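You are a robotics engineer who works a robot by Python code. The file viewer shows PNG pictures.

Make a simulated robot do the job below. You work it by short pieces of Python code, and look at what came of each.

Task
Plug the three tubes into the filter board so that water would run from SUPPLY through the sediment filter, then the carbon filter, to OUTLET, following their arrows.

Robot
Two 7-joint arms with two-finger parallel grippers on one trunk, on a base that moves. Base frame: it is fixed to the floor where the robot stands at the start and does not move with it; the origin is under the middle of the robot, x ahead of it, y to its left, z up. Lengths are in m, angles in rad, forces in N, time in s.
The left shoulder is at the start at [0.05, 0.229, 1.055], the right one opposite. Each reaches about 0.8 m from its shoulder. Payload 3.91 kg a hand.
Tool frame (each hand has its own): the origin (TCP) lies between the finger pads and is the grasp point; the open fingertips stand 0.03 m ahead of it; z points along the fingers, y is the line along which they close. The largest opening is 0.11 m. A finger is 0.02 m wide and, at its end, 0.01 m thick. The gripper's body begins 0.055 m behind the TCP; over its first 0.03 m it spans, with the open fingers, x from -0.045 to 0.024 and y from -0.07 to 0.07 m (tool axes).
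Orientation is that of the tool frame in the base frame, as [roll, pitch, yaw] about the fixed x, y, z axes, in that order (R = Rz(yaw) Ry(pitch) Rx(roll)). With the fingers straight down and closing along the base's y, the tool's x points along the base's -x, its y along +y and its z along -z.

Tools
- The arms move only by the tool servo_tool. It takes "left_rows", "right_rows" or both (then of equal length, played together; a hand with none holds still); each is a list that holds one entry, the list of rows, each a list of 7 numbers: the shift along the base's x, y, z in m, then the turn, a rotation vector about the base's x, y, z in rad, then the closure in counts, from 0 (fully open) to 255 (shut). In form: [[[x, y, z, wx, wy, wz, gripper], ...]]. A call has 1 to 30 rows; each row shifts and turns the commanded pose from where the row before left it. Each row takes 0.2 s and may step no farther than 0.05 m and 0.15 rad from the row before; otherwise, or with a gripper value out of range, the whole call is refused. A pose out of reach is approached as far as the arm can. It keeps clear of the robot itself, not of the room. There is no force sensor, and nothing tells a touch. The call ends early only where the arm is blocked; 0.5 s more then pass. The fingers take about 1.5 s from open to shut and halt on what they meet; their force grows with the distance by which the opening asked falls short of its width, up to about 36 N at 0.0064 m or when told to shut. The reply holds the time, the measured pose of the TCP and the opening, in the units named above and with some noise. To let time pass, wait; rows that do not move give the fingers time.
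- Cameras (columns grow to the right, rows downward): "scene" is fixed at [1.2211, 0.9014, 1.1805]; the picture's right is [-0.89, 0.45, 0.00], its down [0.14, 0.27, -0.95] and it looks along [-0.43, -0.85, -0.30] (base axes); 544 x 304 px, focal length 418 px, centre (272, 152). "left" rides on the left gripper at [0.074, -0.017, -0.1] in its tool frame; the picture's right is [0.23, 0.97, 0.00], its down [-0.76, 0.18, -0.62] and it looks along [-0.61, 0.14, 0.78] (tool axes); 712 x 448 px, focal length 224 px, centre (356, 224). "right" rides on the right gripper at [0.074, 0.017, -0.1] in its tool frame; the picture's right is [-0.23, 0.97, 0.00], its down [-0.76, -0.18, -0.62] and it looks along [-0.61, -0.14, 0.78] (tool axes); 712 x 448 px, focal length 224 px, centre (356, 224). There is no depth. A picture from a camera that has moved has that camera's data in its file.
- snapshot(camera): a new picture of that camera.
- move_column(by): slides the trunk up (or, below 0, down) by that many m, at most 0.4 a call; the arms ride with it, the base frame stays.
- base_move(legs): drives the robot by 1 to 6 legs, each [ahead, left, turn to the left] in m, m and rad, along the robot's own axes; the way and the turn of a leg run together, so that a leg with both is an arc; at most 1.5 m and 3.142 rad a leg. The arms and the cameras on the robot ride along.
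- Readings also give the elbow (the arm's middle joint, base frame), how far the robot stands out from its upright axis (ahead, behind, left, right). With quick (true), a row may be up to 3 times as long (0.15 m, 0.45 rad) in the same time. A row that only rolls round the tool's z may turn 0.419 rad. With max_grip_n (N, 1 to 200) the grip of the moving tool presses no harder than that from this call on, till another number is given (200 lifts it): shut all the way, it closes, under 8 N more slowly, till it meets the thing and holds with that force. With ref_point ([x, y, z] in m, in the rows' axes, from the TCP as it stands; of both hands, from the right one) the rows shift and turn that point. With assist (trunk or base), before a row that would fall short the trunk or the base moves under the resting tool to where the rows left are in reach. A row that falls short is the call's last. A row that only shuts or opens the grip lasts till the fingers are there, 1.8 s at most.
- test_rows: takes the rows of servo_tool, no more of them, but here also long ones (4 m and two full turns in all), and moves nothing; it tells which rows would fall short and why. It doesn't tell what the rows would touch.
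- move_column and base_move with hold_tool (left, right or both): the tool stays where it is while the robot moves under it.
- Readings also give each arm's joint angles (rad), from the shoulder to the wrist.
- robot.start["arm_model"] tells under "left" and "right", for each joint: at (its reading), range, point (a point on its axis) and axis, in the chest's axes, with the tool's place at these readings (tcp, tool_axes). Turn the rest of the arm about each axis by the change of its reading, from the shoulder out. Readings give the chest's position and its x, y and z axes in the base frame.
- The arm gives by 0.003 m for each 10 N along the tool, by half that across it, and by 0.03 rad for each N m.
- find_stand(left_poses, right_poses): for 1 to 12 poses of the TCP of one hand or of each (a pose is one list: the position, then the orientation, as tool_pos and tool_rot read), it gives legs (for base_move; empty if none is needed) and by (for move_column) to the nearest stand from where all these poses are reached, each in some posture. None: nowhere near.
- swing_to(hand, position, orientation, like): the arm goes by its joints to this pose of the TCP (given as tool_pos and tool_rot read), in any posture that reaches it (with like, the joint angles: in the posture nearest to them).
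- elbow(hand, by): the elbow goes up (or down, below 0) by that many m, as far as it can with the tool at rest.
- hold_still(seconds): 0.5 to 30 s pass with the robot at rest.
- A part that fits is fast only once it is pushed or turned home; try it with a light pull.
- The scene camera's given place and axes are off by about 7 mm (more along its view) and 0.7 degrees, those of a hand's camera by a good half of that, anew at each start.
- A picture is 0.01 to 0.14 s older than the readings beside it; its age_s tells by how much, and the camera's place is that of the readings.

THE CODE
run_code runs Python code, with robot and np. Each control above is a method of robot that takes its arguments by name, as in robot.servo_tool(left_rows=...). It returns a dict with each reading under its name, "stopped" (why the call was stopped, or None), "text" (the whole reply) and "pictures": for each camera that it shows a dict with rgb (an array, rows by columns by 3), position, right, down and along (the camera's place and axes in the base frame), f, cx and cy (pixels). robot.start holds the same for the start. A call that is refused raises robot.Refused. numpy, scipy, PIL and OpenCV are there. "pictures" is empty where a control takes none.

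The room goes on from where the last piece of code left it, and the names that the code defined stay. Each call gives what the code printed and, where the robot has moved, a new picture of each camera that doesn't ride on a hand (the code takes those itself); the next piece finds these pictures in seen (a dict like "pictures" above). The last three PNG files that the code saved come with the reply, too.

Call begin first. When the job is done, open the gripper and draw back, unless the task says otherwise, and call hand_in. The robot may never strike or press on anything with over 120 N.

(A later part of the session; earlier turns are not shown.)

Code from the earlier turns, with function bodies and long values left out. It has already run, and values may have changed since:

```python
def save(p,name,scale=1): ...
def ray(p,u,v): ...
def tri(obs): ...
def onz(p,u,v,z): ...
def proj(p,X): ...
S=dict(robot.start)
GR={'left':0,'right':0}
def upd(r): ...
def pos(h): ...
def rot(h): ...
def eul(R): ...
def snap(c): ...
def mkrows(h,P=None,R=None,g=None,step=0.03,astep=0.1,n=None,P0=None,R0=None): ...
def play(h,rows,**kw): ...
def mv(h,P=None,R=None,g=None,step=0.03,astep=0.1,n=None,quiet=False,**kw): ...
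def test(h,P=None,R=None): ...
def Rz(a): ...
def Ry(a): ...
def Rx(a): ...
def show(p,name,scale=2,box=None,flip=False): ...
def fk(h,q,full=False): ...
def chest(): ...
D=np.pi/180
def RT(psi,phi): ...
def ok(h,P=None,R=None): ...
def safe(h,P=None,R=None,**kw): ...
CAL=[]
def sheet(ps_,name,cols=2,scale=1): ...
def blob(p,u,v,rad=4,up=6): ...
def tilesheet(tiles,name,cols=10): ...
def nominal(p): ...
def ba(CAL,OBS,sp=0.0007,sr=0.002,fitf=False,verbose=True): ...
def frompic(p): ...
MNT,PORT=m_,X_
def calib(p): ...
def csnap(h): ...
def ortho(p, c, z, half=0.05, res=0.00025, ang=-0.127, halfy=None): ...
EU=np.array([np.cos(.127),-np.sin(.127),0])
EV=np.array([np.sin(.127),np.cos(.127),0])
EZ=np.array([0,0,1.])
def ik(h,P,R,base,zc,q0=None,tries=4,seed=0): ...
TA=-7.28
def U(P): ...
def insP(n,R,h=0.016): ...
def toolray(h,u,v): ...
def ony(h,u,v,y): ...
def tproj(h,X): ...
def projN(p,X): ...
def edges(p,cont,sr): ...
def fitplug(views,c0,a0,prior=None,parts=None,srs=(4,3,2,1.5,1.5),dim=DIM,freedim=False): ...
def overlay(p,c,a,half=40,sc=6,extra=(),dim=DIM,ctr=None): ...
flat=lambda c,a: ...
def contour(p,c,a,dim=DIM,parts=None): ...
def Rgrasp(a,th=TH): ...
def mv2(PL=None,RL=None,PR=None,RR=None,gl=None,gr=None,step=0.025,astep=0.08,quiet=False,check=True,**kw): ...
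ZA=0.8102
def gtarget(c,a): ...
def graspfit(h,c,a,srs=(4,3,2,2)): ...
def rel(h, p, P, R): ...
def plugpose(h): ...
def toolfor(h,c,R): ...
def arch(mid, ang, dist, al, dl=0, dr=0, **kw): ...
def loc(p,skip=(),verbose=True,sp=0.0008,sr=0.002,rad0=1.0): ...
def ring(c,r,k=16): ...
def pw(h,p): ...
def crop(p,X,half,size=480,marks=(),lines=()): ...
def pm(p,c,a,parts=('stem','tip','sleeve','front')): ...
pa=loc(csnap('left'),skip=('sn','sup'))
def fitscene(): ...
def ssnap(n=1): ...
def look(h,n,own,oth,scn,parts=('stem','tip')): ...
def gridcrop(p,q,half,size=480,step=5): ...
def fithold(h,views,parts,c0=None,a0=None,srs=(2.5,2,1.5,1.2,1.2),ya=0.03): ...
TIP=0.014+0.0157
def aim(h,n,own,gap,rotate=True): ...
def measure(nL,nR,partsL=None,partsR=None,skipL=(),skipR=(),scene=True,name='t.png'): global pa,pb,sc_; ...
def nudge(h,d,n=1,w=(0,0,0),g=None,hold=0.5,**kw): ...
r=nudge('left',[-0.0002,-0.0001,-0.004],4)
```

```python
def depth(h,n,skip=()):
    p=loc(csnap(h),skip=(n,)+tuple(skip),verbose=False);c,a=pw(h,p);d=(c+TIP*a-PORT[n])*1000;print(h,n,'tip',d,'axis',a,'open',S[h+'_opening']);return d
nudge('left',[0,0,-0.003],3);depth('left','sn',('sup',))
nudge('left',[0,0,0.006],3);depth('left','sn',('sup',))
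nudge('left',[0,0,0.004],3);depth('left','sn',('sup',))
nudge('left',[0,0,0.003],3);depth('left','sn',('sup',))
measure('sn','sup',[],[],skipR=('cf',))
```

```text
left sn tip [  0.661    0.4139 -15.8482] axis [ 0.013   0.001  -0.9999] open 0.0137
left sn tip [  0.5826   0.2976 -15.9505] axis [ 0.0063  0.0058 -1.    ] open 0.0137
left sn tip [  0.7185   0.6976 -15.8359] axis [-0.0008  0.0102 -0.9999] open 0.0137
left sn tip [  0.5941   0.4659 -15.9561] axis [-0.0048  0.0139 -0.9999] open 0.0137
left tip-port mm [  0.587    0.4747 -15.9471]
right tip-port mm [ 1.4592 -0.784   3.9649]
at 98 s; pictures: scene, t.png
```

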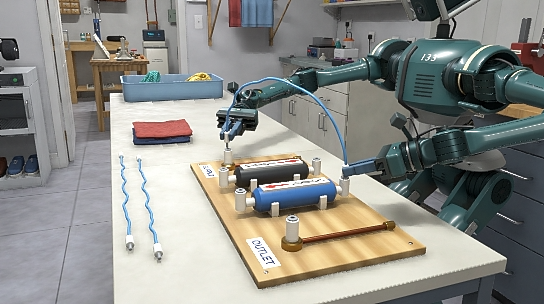

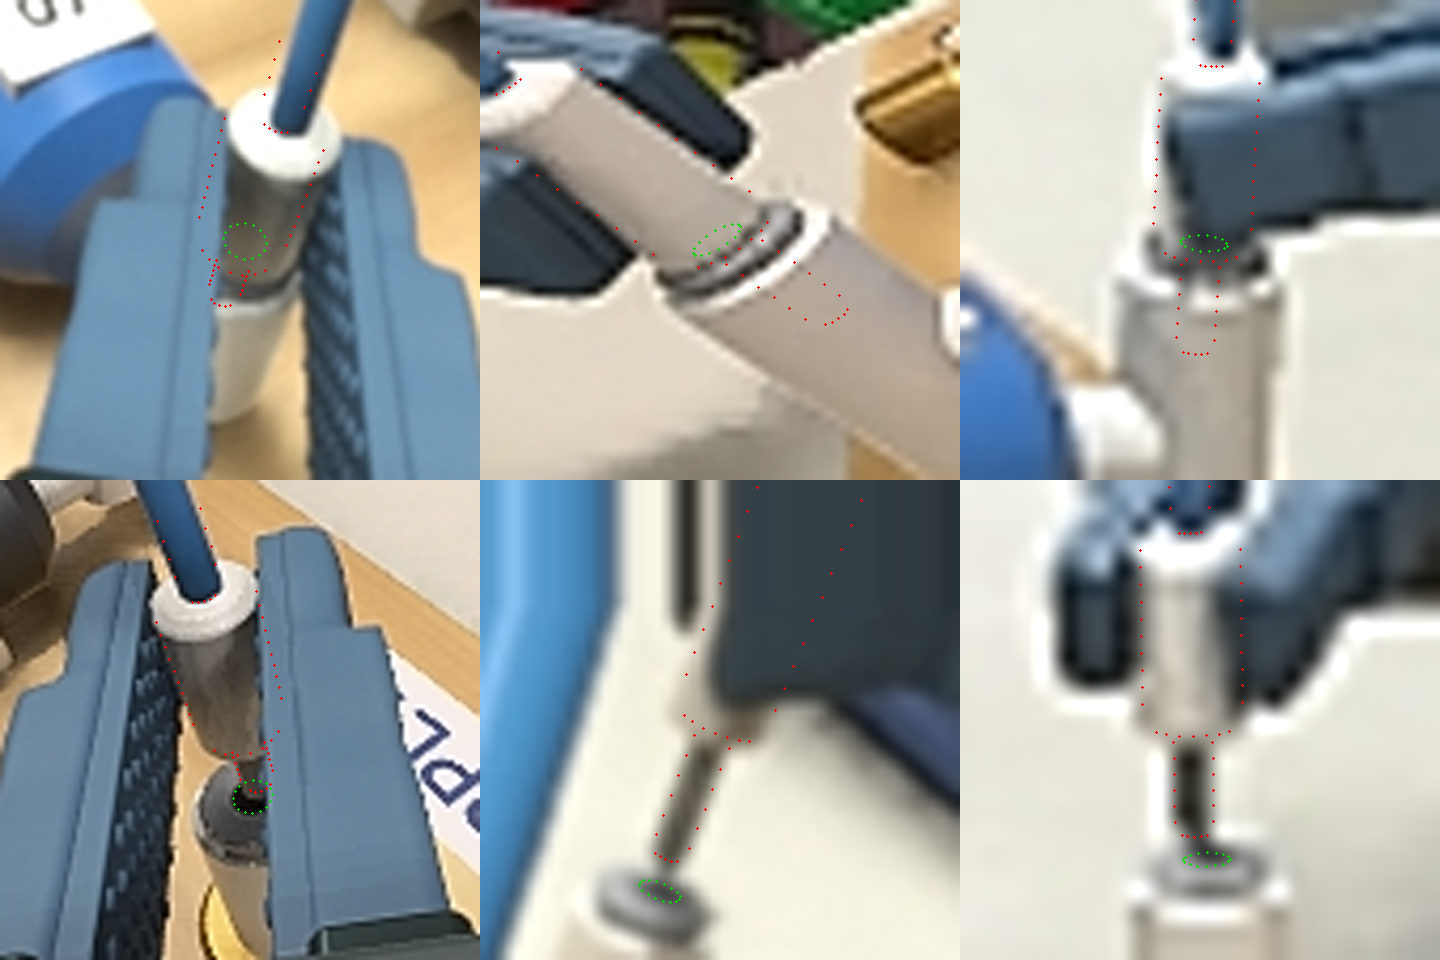

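```python
nudge('left',[0,0,-0.003],2,hold=0)
nudge('right',[-0.0013,0.0008,-0.002],2)
measure('sn','sup',None,[],skipR=('cf',))
```

```text
right tip-port mm [-0.0519  0.0995  2.6123]
at 100 s; pictures: scene, t.png
```

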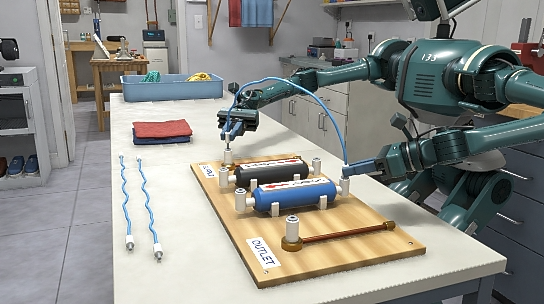

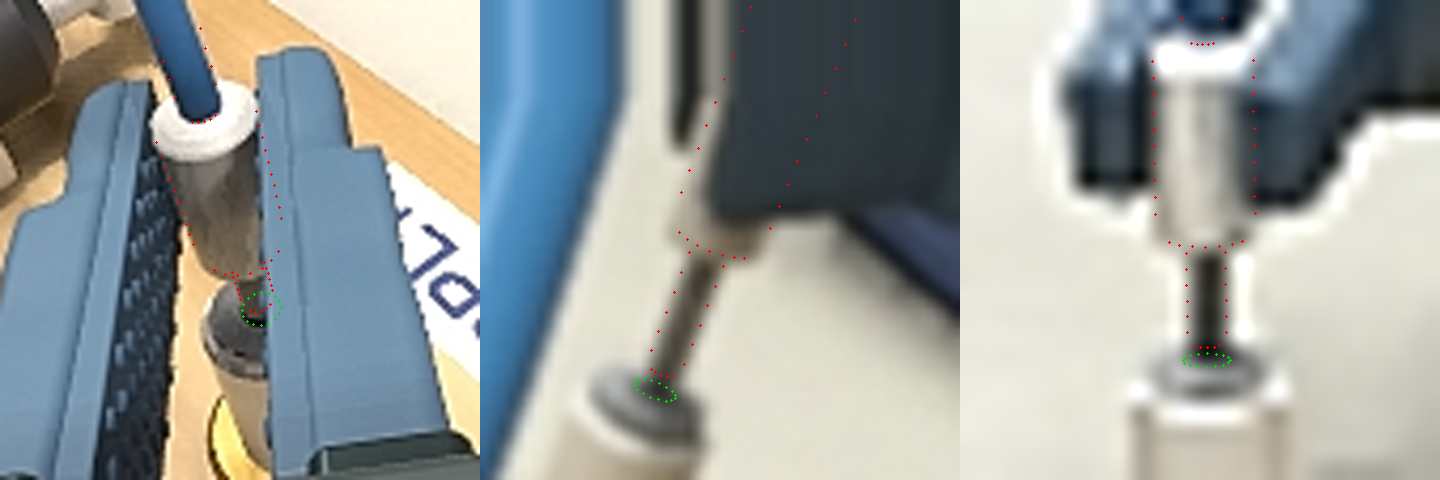

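```python
sk=('cf','sn')
nudge('right',[0,0,-0.007],4);d=depth('right','sup',sk)
if d[2]<-3:
    nudge('right',[0,0,-0.010],6);d=depth('right','sup',sk)
    nudge('right',[0,0,-0.005],4);d=depth('right','sup',sk)
measure('sn','sup',None,[],skipR=('cf',))
```

```text
right sup tip [ 0.3244  1.1257 -3.8671] axis [ 0.0076  0.0024 -1.    ] open 0.0135
right sup tip [ -0.0108   1.2448 -10.0152] axis [ 0.0136  0.0074 -0.9999] open 0.0135
right sup tip [  0.5456   1.1066 -11.2936] axis [ 0.0152  0.0102 -0.9998] open 0.0135
right tip-port mm [  0.5404   1.1102 -11.2913]
at 105 s; pictures: scene, t.png
```

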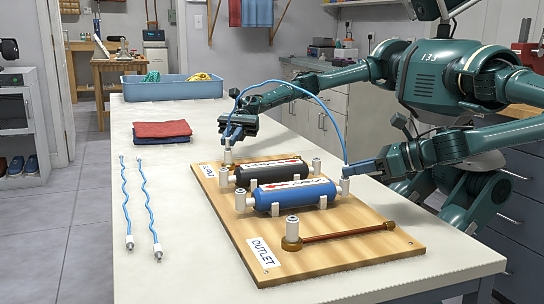

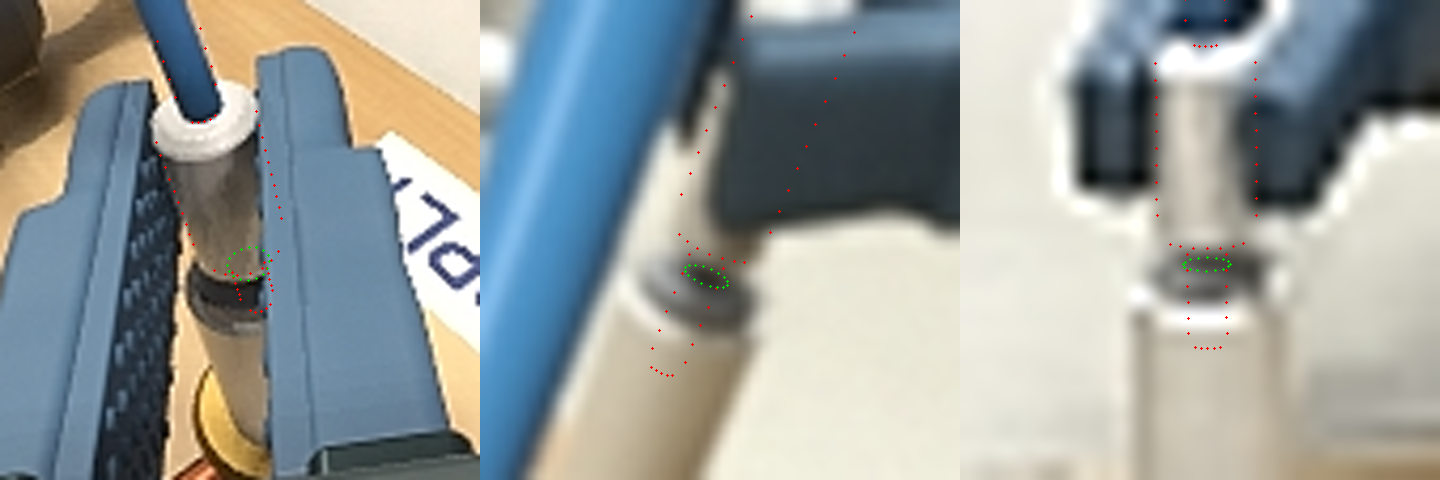

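```python
nudge('right',[0,-0.0003,-0.0045],4);d=depth('right','sup',sk)
nudge('right',[0,0,-0.003],3);d=depth('right','sup',sk)
measure('sn','sup',None,[],skipR=('cf',))
```

```text
right sup tip [ -0.0706   0.6644 -15.1578] axis [ 0.0162  0.0148 -0.9998] open 0.0135
right sup tip [ -0.1527   1.1411 -15.3589] axis [ 0.0182  0.0173 -0.9997] open 0.0135
right tip-port mm [ -0.1713   1.129  -15.364 ]
at 107 s; pictures: scene, t.png
```

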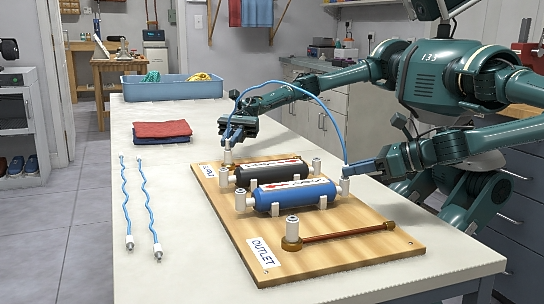

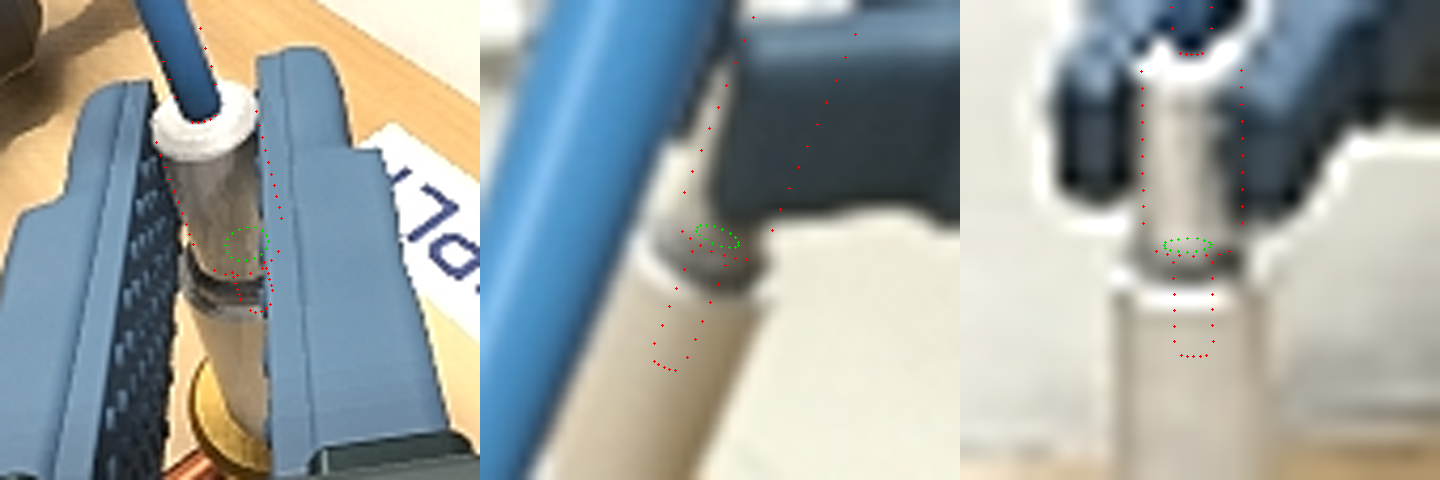

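```python
nudge('right',[0,0,0.011],4);d=depth('right','sup',sk)
nudge('right',[0,0,0.0045],3);d2=depth('right','sup',sk)
nudge('right',[0,0,-0.004],2)
if d2[2]<-14.6:
    z=[0]*6
    upd(robot.servo_tool(left_rows=[[z+[170]]],right_rows=[[z+[170]]]));GR.update(left=170,right=170)
    upd(robot.hold_still(seconds=0.5));print(S['left_opening'],S['right_opening'])
    mv2(pos('left')-0.05*rot('left')[:,2],None,pos('right')-0.05*rot('right')[:,2],None,step=0.01)
    robot.hold_still(seconds=0.5)
    pa=csnap('left');pb=csnap('right');sc_=ssnap()
    tilesheet([crop(pa,PORT['sn']+0.01*EZ,45,700),crop(pb,PORT['sup']+0.01*EZ,45,700)],'t.png',2)
    show(sc_,'s.png',4,(150,0,500,260))
```

```text
right sup tip [ -0.1953   1.0551 -15.1777] axis [ 0.0068  0.0054 -1.    ] open 0.0135
right sup tip [ -0.4038   0.8378 -15.2917] axis [ 0.002   0.0019 -1.    ] open 0.0135
0.0365 0.0365
left [0.6268 0.2728 0.9151] err [-0.0004  0.0019  0.0021] None open 0.0365
right [ 0.7831 -0.1434  0.9077] err [-0.0013  0.0019  0.0009] None open 0.0365
at 115 s; pictures: scene, t.png, s.png
```

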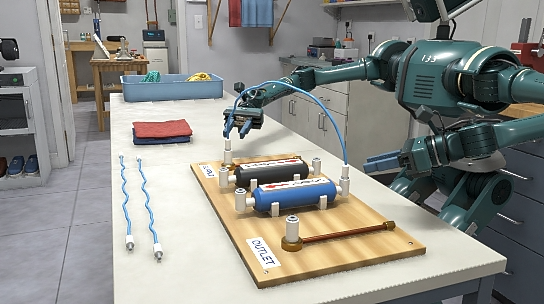

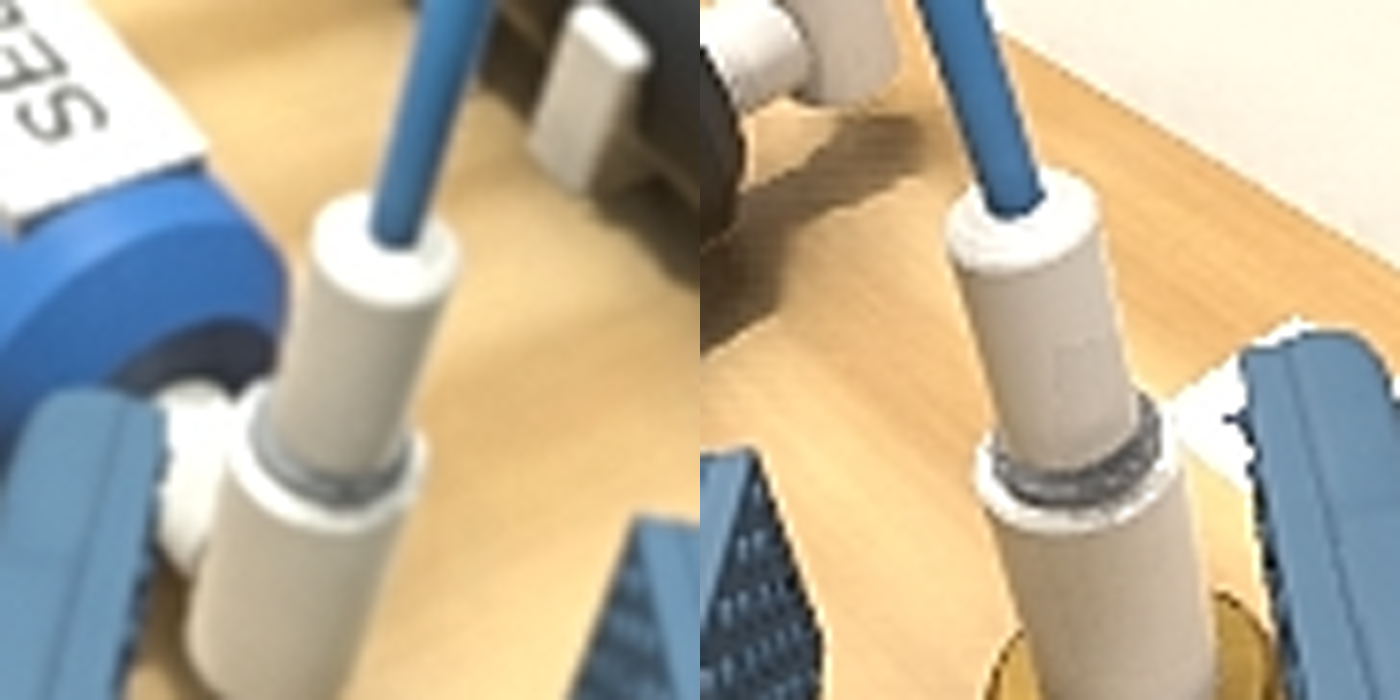

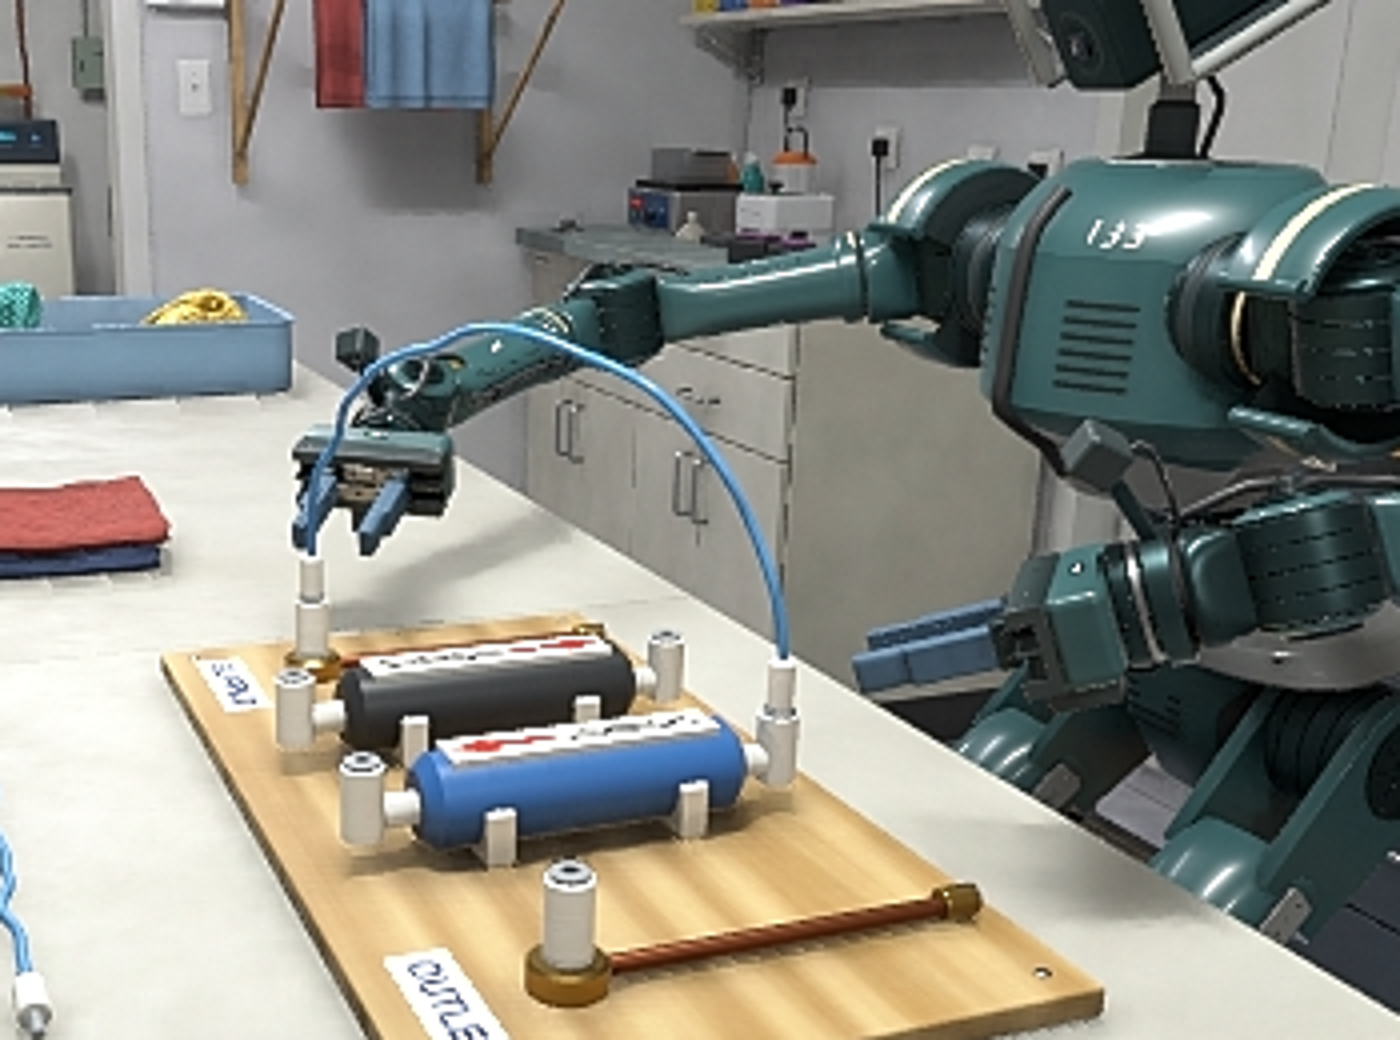

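```python
mv2([0.56,0.30,0.97],RT(-45,20),[0.68,-0.24,0.98],RT(40,15))
mv2([0.56,0.30,1.15],RT(-20,10),[0.60,-0.30,1.15],RT(15,10))
PAN=[]
for h,P,psi,phi in(('left',[0.58,0.30,1.2],0,0),('left',[0.56,0.42,1.2],45,0),('left',[0.42,0.55,1.2],85,0),('right',[0.60,-0.30,1.2],-10,0)):
    if safe(h,P,RT(psi,phi)):
        robot.hold_still(seconds=0.5);PAN.append(csnap(h))
sheet(PAN,'l.png')
```

```text
left [0.5613 0.2995 0.969 ] err [ 0.0013 -0.0005 -0.001 ] [-0.0057  0.0019  0.002 ] open 0.0365
right [ 0.6816 -0.2405  0.9814] err [ 0.0016 -0.0005  0.0014] [-0.0019 -0.0029  0.001 ] open 0.0365
left [0.5594 0.3    1.1493] err [-0.0006  0.     -0.0007] [ 0.0023 -0.     -0.0037] open 0.0365
right [ 0.6001 -0.3     1.1473] err [ 0.0001  0.     -0.0027] [ 0.0041  0.0019 -0.007 ] open 0.0365
left at [0.58   0.2988 1.1987] err [ 0.     -0.0012 -0.0013] aerr 0.0016 open 0.0365
left at [0.5612 0.4212 1.2016] err [0.0012 0.0012 0.0016] aerr 0.0018 open 0.0365
left at [0.4181 0.5485 1.1979] err [-0.0019 -0.0015 -0.0021] aerr 0.0058 open 0.0365
right at [ 0.5986 -0.2987  1.2021] err [-0.0014  0.0013  0.0021] aerr 0.0079 open 0.0365
at 128 s; pictures: scene, l.png
```

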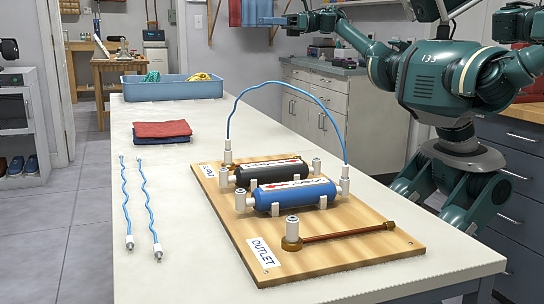

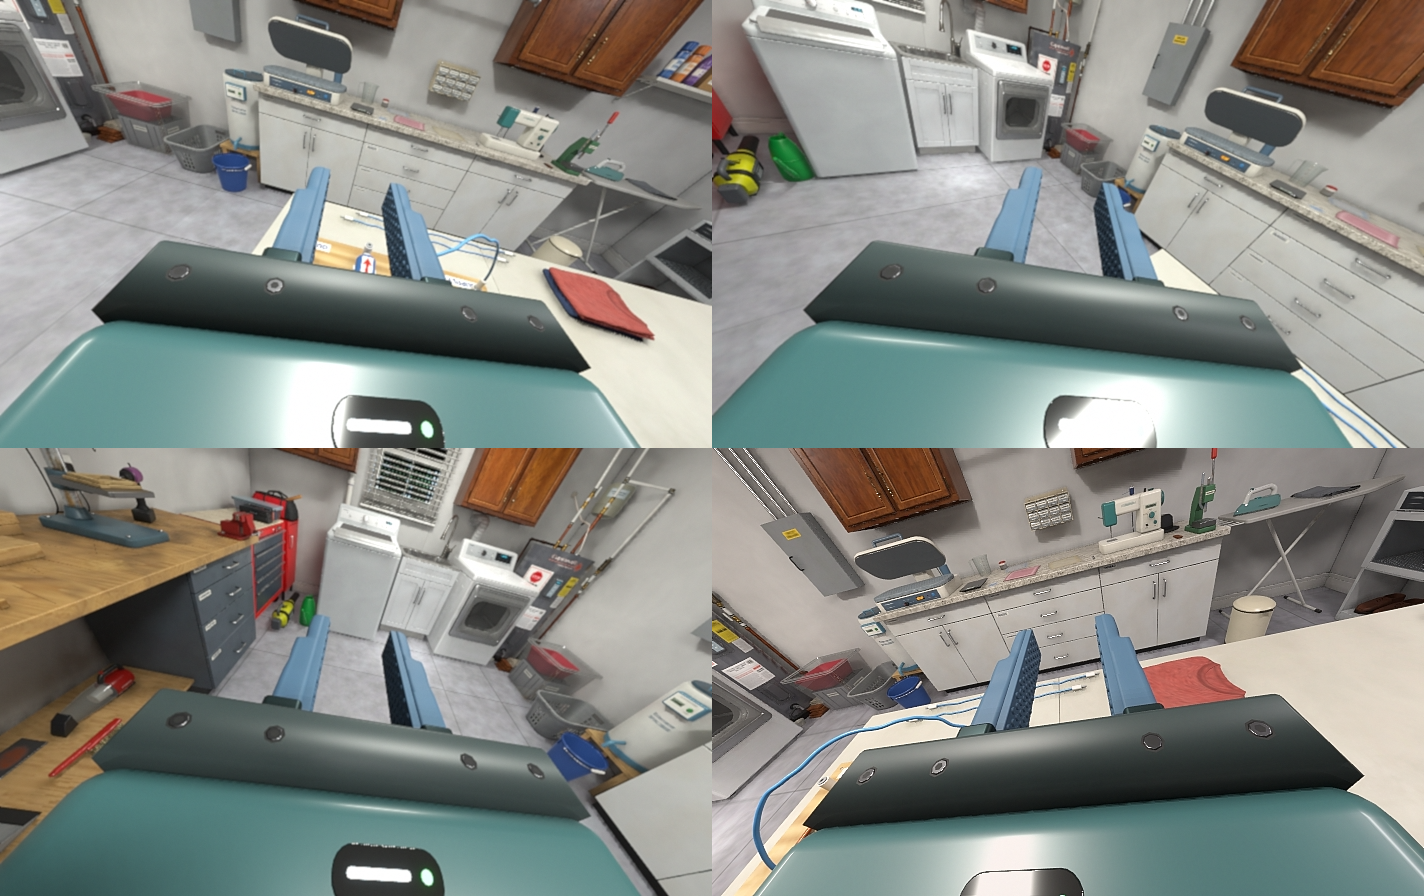

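```python
for n,i,u,v in [('bucket',0,233,191),('cab left',0,262,190),('cab mid',0,440,232),('dryer',0,88,150),('basket',0,195,172),('washer R',1,205,170),('washer L',1,105,178),('green',1,85,182),('yellow',1,25,205),
   ('bench far',2,252,190),('bench near',2,213,245),('cab R',3,495,196),('cab L',3,225,243),('bin',3,530,200)]:
    X=onz(PAN[i],u,v,0);print(n,X,U(X))
print('benchtop',[U(onz(PAN[2],u,v,0.9)) for u,v in((0,190),(150,132),(250,92))])
print('far corner',tri([(CAL[6],107,51),(CAL[15],330,1),(PAN[0],290,196)]))
Xc=onz(CAL[6],107,51,0.803);print(Xc,U(Xc),U(onz(CAL[6],520,52,0.803)),U(onz(CAL[1],545,247,0.803)))
far={'a_out':tri([(CAL[4],135,30),(CAL[7],123,55),(CAL[3],25,22),(CAL[15],434,32)]),'a_in':tri([(CAL[4],108,58),(CAL[7],92,95),(CAL[3],33,81),(CAL[15],396,41)]),
'b_out':(onz(CAL[13],625,45,.81),0),'b_in':(onz(CAL[13],575,68,.81),0)}
for k,v in far.items(): print(k,v,U(v[0]))
```

```text
bucket [2.2406 1.1676 0.    ] [1.6071 1.4419]
cab left [2.3454 0.9474 0.    ] [1.739  1.2368]
cab mid [ 2.2189 -0.855   0.    ] [ 1.8418 -0.5671]
dryer [2.4368 2.4771 0.    ] [1.6359 2.7658]
basket [2.4252 1.5841 0.    ] [1.7374 1.8785]
washer R [1.043  2.6462 0.    ] [0.2318 2.757 ]
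washer L [0.3711 2.7418 0.    ] [-0.4468  2.7667]
green [0.2613 2.7206 0.    ] [-0.5529  2.7318]
yellow [-0.017   2.5304  0.    ] [-0.8049  2.5079]
bench far [-0.1728  2.339   0.    ] [-0.9353  2.2983]
bench near [-0.2296  1.605   0.    ] [-0.8986  1.563 ]
cab R [ 2.0125 -1.5395  0.    ] [ 1.7237 -1.2723]
cab L [2.4962 1.0771 0.    ] [1.8721 1.3846]
bin [ 1.8407 -1.7189  0.    ] [ 1.576  -1.4719]
benchtop [array([-0.7699,  0.8428]), array([-0.7698,  1.2178]), array([-0.7816,  2.0158])]
far corner (array([1.1671, 0.4431, 0.8089]), array([0.0084, 0.001 , 0.0091]))
[1.1903 0.4413 0.803 ] [0.6573 0.5885] [ 0.6644 -0.3074] [0.0055 0.5887]
a_out (array([1.1294, 0.1879, 0.8114]), array([0.0018, 0.0013, 0.0023, 0.0015])) [0.629  0.3294]
a_in (array([1.0938, 0.24  , 0.809 ]), array([0.0027, 0.0005, 0.0033, 0.0005])) [0.587  0.3766]
b_out (array([ 1.0591, -0.3687,  0.81  ]), 0) [ 0.6297 -0.2316]
b_in (array([ 1.0195, -0.3143,  0.81  ]), 0) [ 0.5835 -0.1826]
at 128 s; pictures: none, as the robot has not moved
```

```python
O=np.array([0.5401,0.5383,0]);O=O-(O@EV)*EV
def W(u,v,z=0): return O+u*EU+v*EV+z*EZ
def B(x,y,z):
    b=S['robot x, y, heading'];return np.array([b[0],b[1],0])+Rz(b[2])@np.array([x,y,z])
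def HD(): return np.degrees(S['robot x, y, heading'][2])
safe('left',B(0.48,0.33,1.17),RT(0,15))
mv2(B(0.40,0.2,1.08),RT(HD()-60,60),B(0.40,-0.2,1.08),RT(HD()+60,60))
mv2(B(0.32,0.22,1.0),RT(HD()-90,90),B(0.32,-0.22,1.0),RT(HD()+90,90))
print(S['stands out'],S['left_joint angles'],S['right_joint angles'])
hd=(180+TA)*D
qL,qR=S['left_joint angles'],S['right_joint angles']
for v in(0.08,0.15,0.23):
    b=np.r_[W(1.0,v)[:2],hd];print('v',v)
    f=lambda h,P,R:(lambda r:(round(r[0],2),r[1].round(2).tolist()))(ik(h,P,R,b,1.055,tries=1))
    print(' pick in',f('left',W(0.584,-0.18,0.832),RT(90+TA,112)),f('right',W(0.587,0.37,0.832),RT(-90+TA,112)))
    for dl in(30,45):
        RL=RT(90+TA+dl,22);RR=RT(-90+TA-dl,22)
        print(' ins',dl,f('left',insP('cf',RL),RL),f('right',insP('sf',RR),RR))
```

```text
left at [0.6426 0.2435 1.1736] err [0.0002 0.0004 0.0036] aerr 0.0066 open 0.0365
SKIP left hand would fall short: row 16, 17, 18, 19 (row 16: joint 1, 7 at its end (1 is at the shoulder); short by 0.007 m and 0.087 rad; another posture of the arm reaches the last pose; with assist the robot looks for a place from which the rows are in reach)
right hand would fall short: row 18, 19 (row 18: joint 6, 7 at its end (1 is at the shoulder); short by 0.004 m and 0.035 rad; another posture of the arm reaches the last pose; with assist the robot looks for a place from which the rows are in reach)
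SKIP left hand would fall short: row 14, 15, 16, 17, 18, 19, 20, 21, 22, 23, 24, 25, 26, 27 (row 14: joint 7 at its end (1 is at the shoulder); short by 0.008 m and 0.07 rad; another posture of the arm reaches the last pose; with assist the robot looks for a place from which the rows are in reach)
right hand would fall short: row 16, 17, 18, 19, 20, 21, 22, 23, 24, 25, 26, 27 (row 16: joint 7 at its end (1 is at the shoulder); short by 0.008 m and 0.105 rad; another posture of the arm reaches the last pose; with assist the robot looks for a place from which the rows are in reach)
[0.543, 0.295, 0.557, 0.535] [0.047, 2.164, 0.326, 2.206, 0.967, -0.829, -1.693] [2.557, 0.929, -2.138, 2.211, 0.553, -1.138, -1.473]
v 0.08
 pick in (np.float64(-0.17), [-1.09, 2.47, 0.8, 1.97, 1.6, -1.38, -3.0]) (np.float64(-0.18), [1.99, 0.82, -2.25, 1.99, 1.51, -1.47, -3.0])
 ins 30 (np.float64(-0.17), [-1.15, 2.57, 0.9, 1.64, -1.0, -0.21, -0.25]) (np.float64(0.95), [1.41, 1.09, -1.61, 1.5, -0.46, 0.63, -1.36])
 ins 45 (np.float64(-0.19), [-1.15, 2.57, 0.95, 1.78, -0.07, -0.5, -1.06]) (np.float64(0.73), [1.57, 1.16, -1.84, 1.73, -0.63, 0.22, -1.05])
v 0.15
 pick in (np.float64(-0.21), [-0.95, 2.35, 0.59, 1.97, 1.58, -1.28, -3.0]) (np.float64(-0.14), [1.88, 0.65, -2.1, 1.95, 1.55, -1.53, -3.0])
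 ins 30 (np.float64(-0.17), [-1.15, 2.53, 1.11, 1.71, -0.48, -0.01, -1.01]) (np.float64(0.88), [1.46, 0.99, -1.69, 1.6, -0.53, 0.45, -1.23])
 ins 45 (np.float64(-0.09), [-1.15, 2.57, 0.84, 1.8, -0.3, -0.4, -0.87]) (np.float64(0.46), [1.77, 0.98, -2.11, 1.81, -0.05, -0.01, -1.5])
v 0.23
 pick in (np.float64(-0.28), [-0.79, 2.25, 0.36, 1.91, 1.56, -1.18, -3.0]) (np.float64(-0.1), [1.77, 0.44, -1.95, 1.85, 1.59, -1.62, -3.0])
 ins 30 (np.float64(-0.01), [-1.15, 2.54, 0.67, 1.65, 1.1, 0.36, -2.45]) (np.float64(0.71), [1.58, 0.82, -1.86, 1.64, -0.52, 0.23, -1.14])
 ins 45 (np.float64(0.02), [-1.13, 2.54, 0.68, 1.83, -0.76, -0.33, -0.46]) (np.float64(0.64), [1.63, 0.82, -1.93, 1.83, 0.34, -0.22, -1.87])
at 131 s; pictures: scene
```

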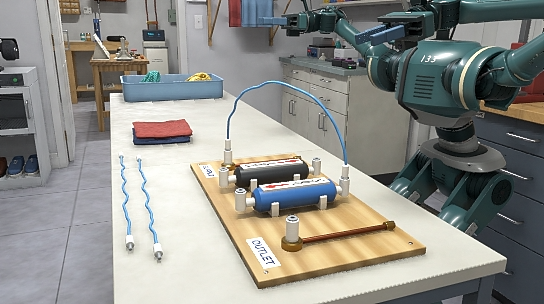

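```python
def base_uv(): b=S['robot x, y, heading'];return U([b[0],b[1],0]),np.degrees(b[2])-TA
def goto(u,v,hdeg=None,**kw):
    b=np.array(S['robot x, y, heading']);d=Rz(b[2]).T@(W(u,v)-np.array([b[0],b[1],0]))
    legs=[]
    if np.linalg.norm(d)>0.004:
        k=int(np.ceil(np.linalg.norm(d)/1.45));legs+=[[float(d[0]/k),float(d[1]/k),0]]*k
    if hdeg is not None:
        t=((hdeg+TA)*D-b[2]+np.pi)%(2*np.pi)-np.pi
        if abs(t)>0.005: legs.append([0,0,float(t)])
    r=upd(robot.base_move(legs=legs,**kw))
    print('base',base_uv(),r['stopped'],S['stands out']);return r
print(pos('left'),pos('right'),S['left_elbow'],S['right_elbow'])
r=goto(-0.34,1.15)
print(r['text'])
r=goto(0.2,1.35)
```

```text
[0.6426 0.2435 1.1736] [ 0.5986 -0.2989  1.2021] [0.2455, 0.4537, 1.2331] [0.2256, -0.4991, 1.2152]
base (array([-0.3442,  1.1619]), np.float64(-0.16845133670070211)) None [0.543, 0.295, 0.558, 0.535]
time: 141.6
left_tool_pos: [0.7895, 1.3973, 1.1731]
left_tool_rot: [3.114, -1.312, 0.026]
left_opening: 0.0365
left_joint angles: [0.049, 2.162, 0.325, 2.208, 0.965, -0.831, -1.693]
left_elbow: [0.3938, 1.6046, 1.2356]
right_tool_pos: [0.7454, 0.8541, 1.201]
right_tool_rot: [-0.569, -1.568, -2.75]
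right_opening: 0.0365
right_joint angles: [2.557, 0.929, -2.138, 2.211, 0.553, -1.138, -1.473]
right_elbow: [0.3731, 0.651, 1.2133]
trunk travel left (down, up): [-0.275, 0.228]
robot x, y, heading: [0.2695, 1.1369, -0.13]
stands out: [0.543, 0.295, 0.558, 0.535]
chest position: [0.2663, 1.1369, 1.0562]
chest axes: [[0.9913, -0.1317, 0.0], [0.1317, 0.9913, -0.0004], [0.0001, 0.0004, 1.0]]
base (array([0.1979, 1.3481]), np.float64(0.06073178135162749)) None [0.543, 0.295, 0.558, 0.535]
at 145 s; pictures: scene
```

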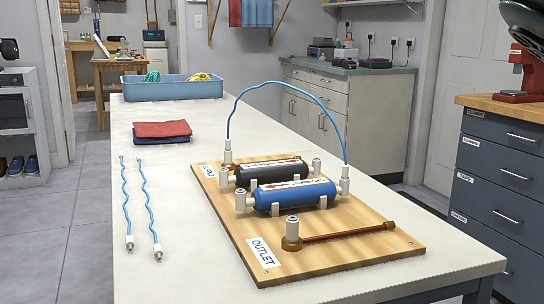

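```python
QP=[1.87,0.9,-1.8,1.9,-1.3,1.7,-0.8]
for h,sg in(('left',1),('right',-1)):
    try:
        r=upd(robot.swing_to(hand=h,position=B(0.37,sg*0.24,1.0).tolist(),orientation=eul(RT(HD()-sg*90,90)),like=QP))
        print(h,r['stopped'],S[h+'_joint angles'],pos(h),S[h+'_elbow'])
    except robot.Refused as e: print('refused',e)
print(S['stands out'])
```

```text
left None [2.136, 1.03, -1.77, 2.066, -1.178, 1.688, -0.539] [1.2277 1.4439 0.9999] [1.0934, 1.7117, 1.1462]
right None [2.169, 1.031, -1.81, 2.059, -1.175, 1.676, -0.559] [1.1678 0.9669 1.0008] [0.9627, 0.7483, 1.1483]
[0.427, 0.295, 0.549, 0.55]
at 154 s; pictures: scene
```

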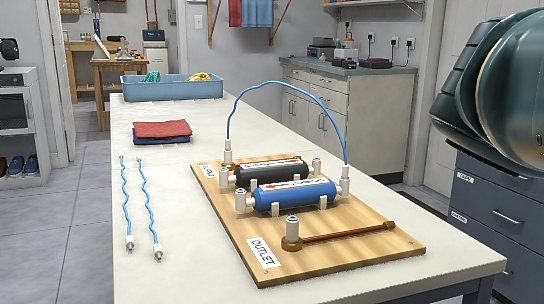

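```python
Xs=np.array([1.2211,0.9014,1.1805])
print([proj(p,Xs) for p in PAN])
tilesheet([crop(p,Xs,70,480,marks=[(ring(Xs,0.03),(255,0,0))]) for p in PAN[:3]],'t.png',3)
```

```text
[array([115.4882,  18.3996]), array([391.4397,  87.8754]), array([654.4078, 178.5338]), array([-92.8446, 218.4094])]
at 154 s; pictures: t.png
```

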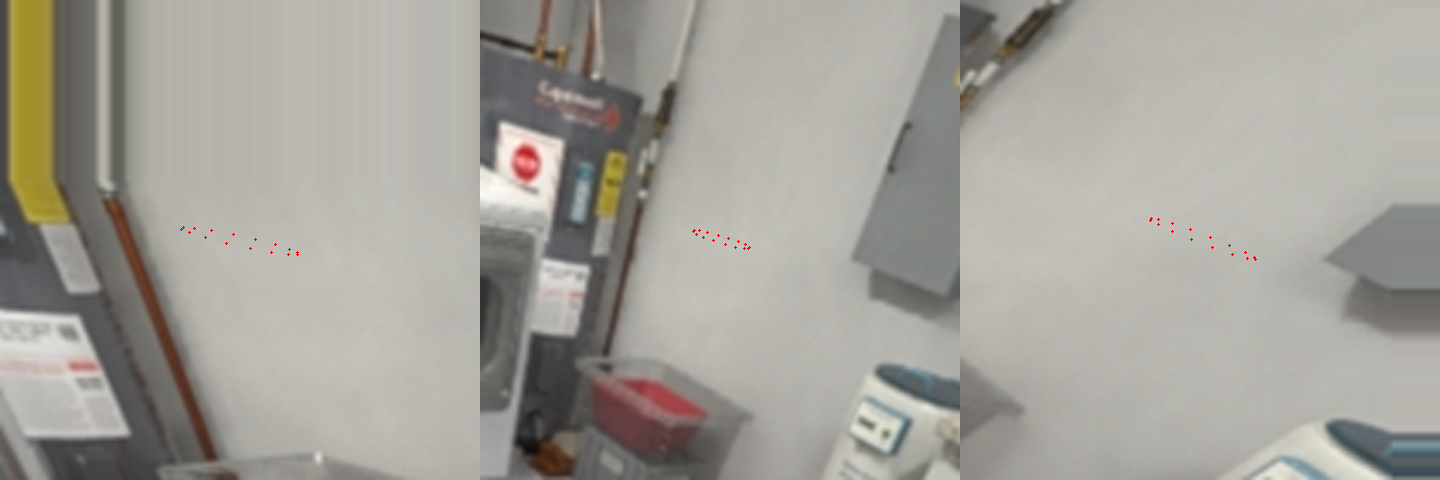

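```python
hd=(180+TA)*D
for v in(0.08,0.15,0.23):
    b=np.r_[W(1.0,v)[:2],hd];print('v',v)
    f=lambda h,P,R:(lambda r:(round(float(r[0]),2),r[1].round(2).tolist()))(ik(h,P,R,b,1.055,tries=1))
    print(' pick in',f('left',W(0.584,-0.18,0.832),RT(90+TA,112)),f('right',W(0.587,0.37,0.832),RT(-90+TA,112)))
    for dl in(30,45):
        RL=RT(90+TA+dl,22);RR=RT(-90+TA-dl,22)
        print(' ins',dl,f('left',insP('cf',RL),RL),f('right',insP('sf',RR),RR))
r=goto(0.5,1.4,179.9)
r=goto(1.04,1.25,180)
r=goto(1.04,0.2,180)
robot.hold_still(seconds=0.5)
pa=csnap('left');pb=csnap('right');sheet([pa,pb],'l.png')
```

```text
v 0.08
 pick in (0.41, [1.82, 0.79, -2.03, 1.97, -1.68, 1.6, -0.42]) (0.4, [1.81, 0.89, -2.02, 1.99, -1.72, 1.61, -0.49])
 ins 30 (0.85, [1.32, 0.45, -1.5, 1.54, -1.9, 0.34, 0.12]) (1.01, [1.26, 1.09, -1.41, 1.5, -0.6, 0.67, -1.27])
 ins 45 (0.27, [1.01, 0.35, -1.12, 1.67, -2.59, 0.73, 0.53]) (0.78, [1.28, 1.17, -1.47, 1.73, -1.02, 0.31, -0.75])
v 0.15
 pick in (0.38, [1.78, 1.01, -1.99, 1.97, -1.78, 1.62, -0.61]) (0.43, [1.83, 0.67, -2.04, 1.95, -1.62, 1.58, -0.32])
 ins 30 (0.89, [1.33, 0.64, -1.51, 1.62, -1.57, 0.32, -0.21]) (0.92, [1.26, 0.99, -1.41, 1.6, -0.81, 0.52, -1.04])
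 ins 45 (0.42, [0.96, 0.54, -1.06, 1.77, -2.44, 0.68, 0.4]) (0.71, [1.3, 1.04, -1.5, 1.81, -1.7, 0.26, -0.04])
v 0.23
 pick in (0.38, [1.71, 1.21, -1.89, 1.91, -1.88, 1.63, -0.85]) (0.46, [1.83, 0.41, -2.03, 1.85, -1.5, 1.55, -0.2])
 ins 30 (0.87, [1.29, 0.83, -1.45, 1.65, -1.16, 0.39, -0.66]) (0.87, [1.3, 0.84, -1.46, 1.64, -1.13, 0.39, -0.69])
 ins 45 (0.65, [1.06, 0.8, -1.18, 1.83, -2.21, 0.5, 0.33]) (0.66, [1.07, 0.82, -1.2, 1.83, -2.2, 0.48, 0.33])
base (array([0.5014, 1.4015]), np.float64(179.16733853924697)) None [0.427, 0.295, 0.55, 0.55]
base (array([1.0402, 1.2447]), np.float64(179.05274698022083)) None [0.427, 0.295, 0.549, 0.55]
base (array([1.0353, 0.1882]), np.float64(179.56840899583855)) None [0.427, 0.295, 0.549, 0.55]
at 177 s; pictures: scene, l.png
```

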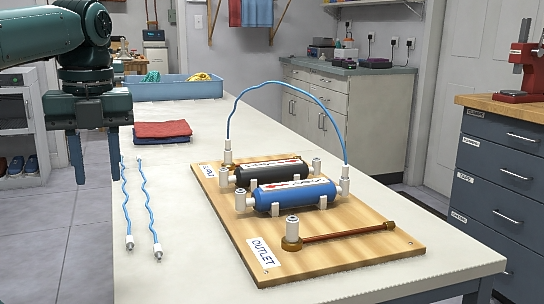

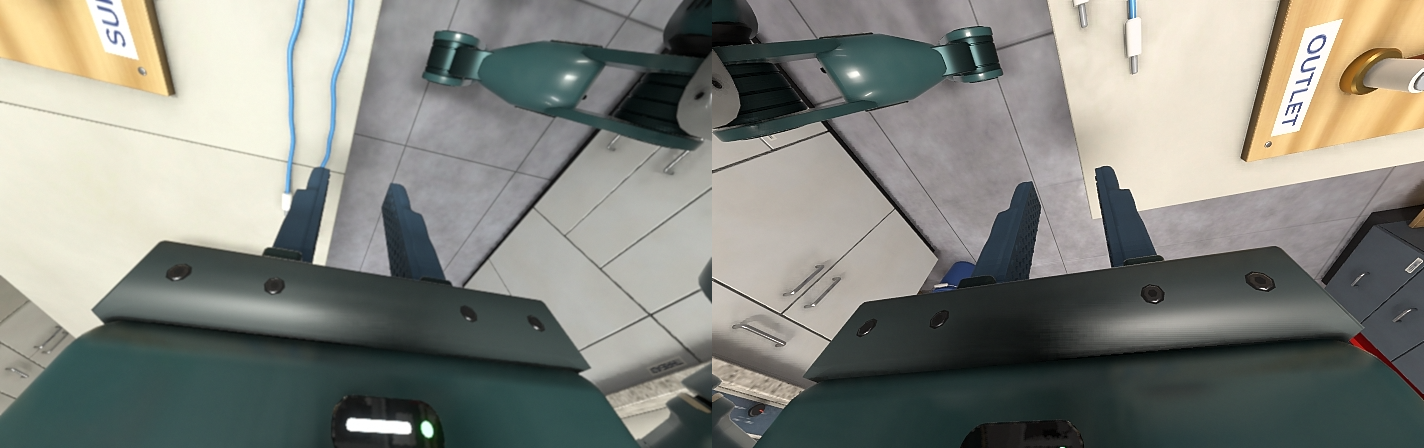

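```python
cL=W(0.5835,-0.1826,ZA);aL=-EV.copy();cR=W(0.587,0.3766,ZA);aR=EV.copy()
mv2(cL+0.02*aL+0.065*EZ,Rgrasp(aL),cR+0.02*aR+0.065*EZ,Rgrasp(aR),gl=180,gr=180)
robot.hold_still(seconds=0.5)
print(S['left_joint angles'],S['right_joint angles'])
pa=csnap('left');pb=csnap('right')
tilesheet([crop(pa,cL,90,700,marks=[pm(pa,cL,aL,None)]),crop(pb,cR,90,700,marks=[pm(pb,cR,aR,None)])],'t.png',2)
```

```text
left [ 1.0159 -0.335   0.8741] err [-0.001  -0.0009 -0.0011] [-0.0009  0.0007  0.0006] open 0.0324
right [1.0956 0.2605 0.8771] err [-0.0007  0.0007  0.0019] [-0.0009  0.0007  0.0014] open 0.0326
[1.911, 1.068, -2.03, 1.784, -1.74, 1.628, -0.88] [1.908, 0.576, -2.014, 1.789, -1.51, 1.616, -0.442]
at 181 s; pictures: scene, t.png
```

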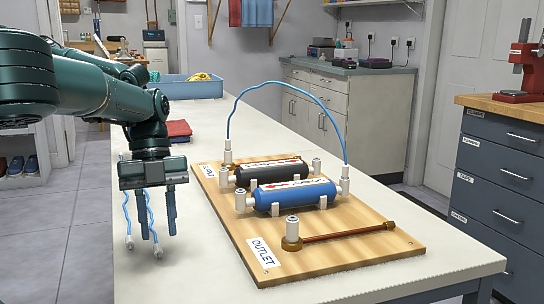

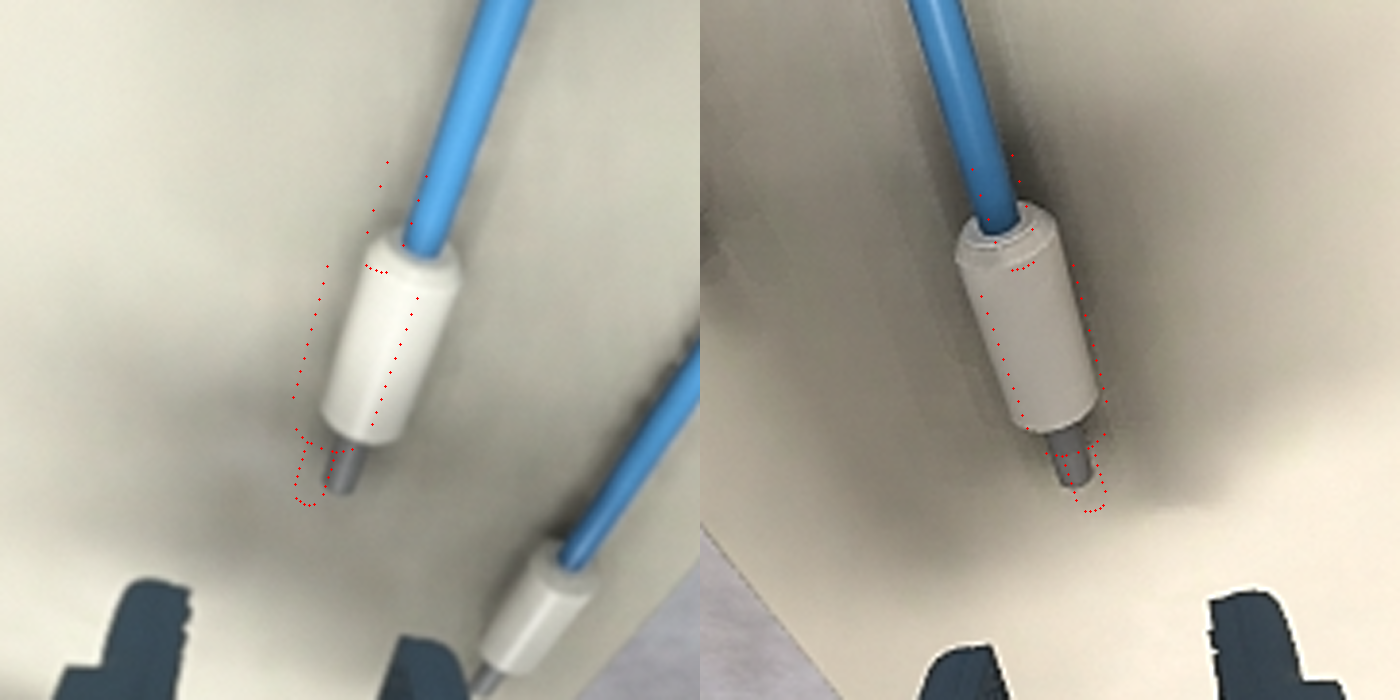

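```python
def fromcrop(p,X,half,size,u,v,z):
    q=np.round(proj(p,X));sc=size/(2*half+1);return onz(p,q[0]+(u+.5)/sc-.5-half,q[1]+(v+.5)/sc-.5-half,z)
cL=fromcrop(pa,cL,90,700,391,338,ZA);cR=fromcrop(pb,cR,90,700,330,322,ZA)
zp=lambda c,a:[a[2]/0.003,(c[2]-ZA)/0.0001]
cL,aL,e=fitplug([pa],cL,aL,zp,srs=(4,3,2,2));print(cL,aL,e)
cR,aR,e=fitplug([pb],cR,aR,zp,srs=(4,3,2,2));print(cR,aR,e)
T=[overlay(pa,cL,aL,70,5),overlay(pb,cR,aR,70,5)]
def gtarget(c,a): return c-0.009*a+0.0212*EZ,Rgrasp(a)
PL,RL=gtarget(cL,aL);PR,RR=gtarget(cR,aR)
mv2(PL+0.010*EZ,RL,PR+0.010*EZ,RR,step=0.01)
robot.hold_still(seconds=0.5)
pa,cL,aL=graspfit('left',cL,aL);pb,cR,aR=graspfit('right',cR,aR)
tilesheet(T+[overlay(pa,cL,aL,70,5),overlay(pb,cR,aR,70,5)],'t.png',2)
```

```text
[ 1.025  -0.3117  0.8102] [-0.1278 -0.9918 -0.0003] 0.7243238305014131
[1.0946 0.2349 0.8102] [ 0.149   0.9888 -0.0011] 0.9109398389014123
left [ 1.0268 -0.3025  0.8429] err [0.0007 0.0003 0.0015] [-0.0009  0.0007 -0.0006] open 0.0324
right [1.0962 0.2269 0.8404] err [ 0.003   0.0009 -0.001 ] [ 0.0002  0.0015 -0.0027] open 0.0326
left [ 1.0239 -0.3112  0.8102] [-0.1351 -0.9908 -0.0006] 0.93 in tool [ 0.0055 -0.0008  0.0332] [-0.927  -0.0071  0.3749]
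right [1.0961 0.236  0.8102] [ 0.1326  0.9912 -0.0001] 0.97 in tool [0.0025 0.0009 0.0318] [-0.9272  0.0129  0.3744]
at 182 s; pictures: scene, t.png
```

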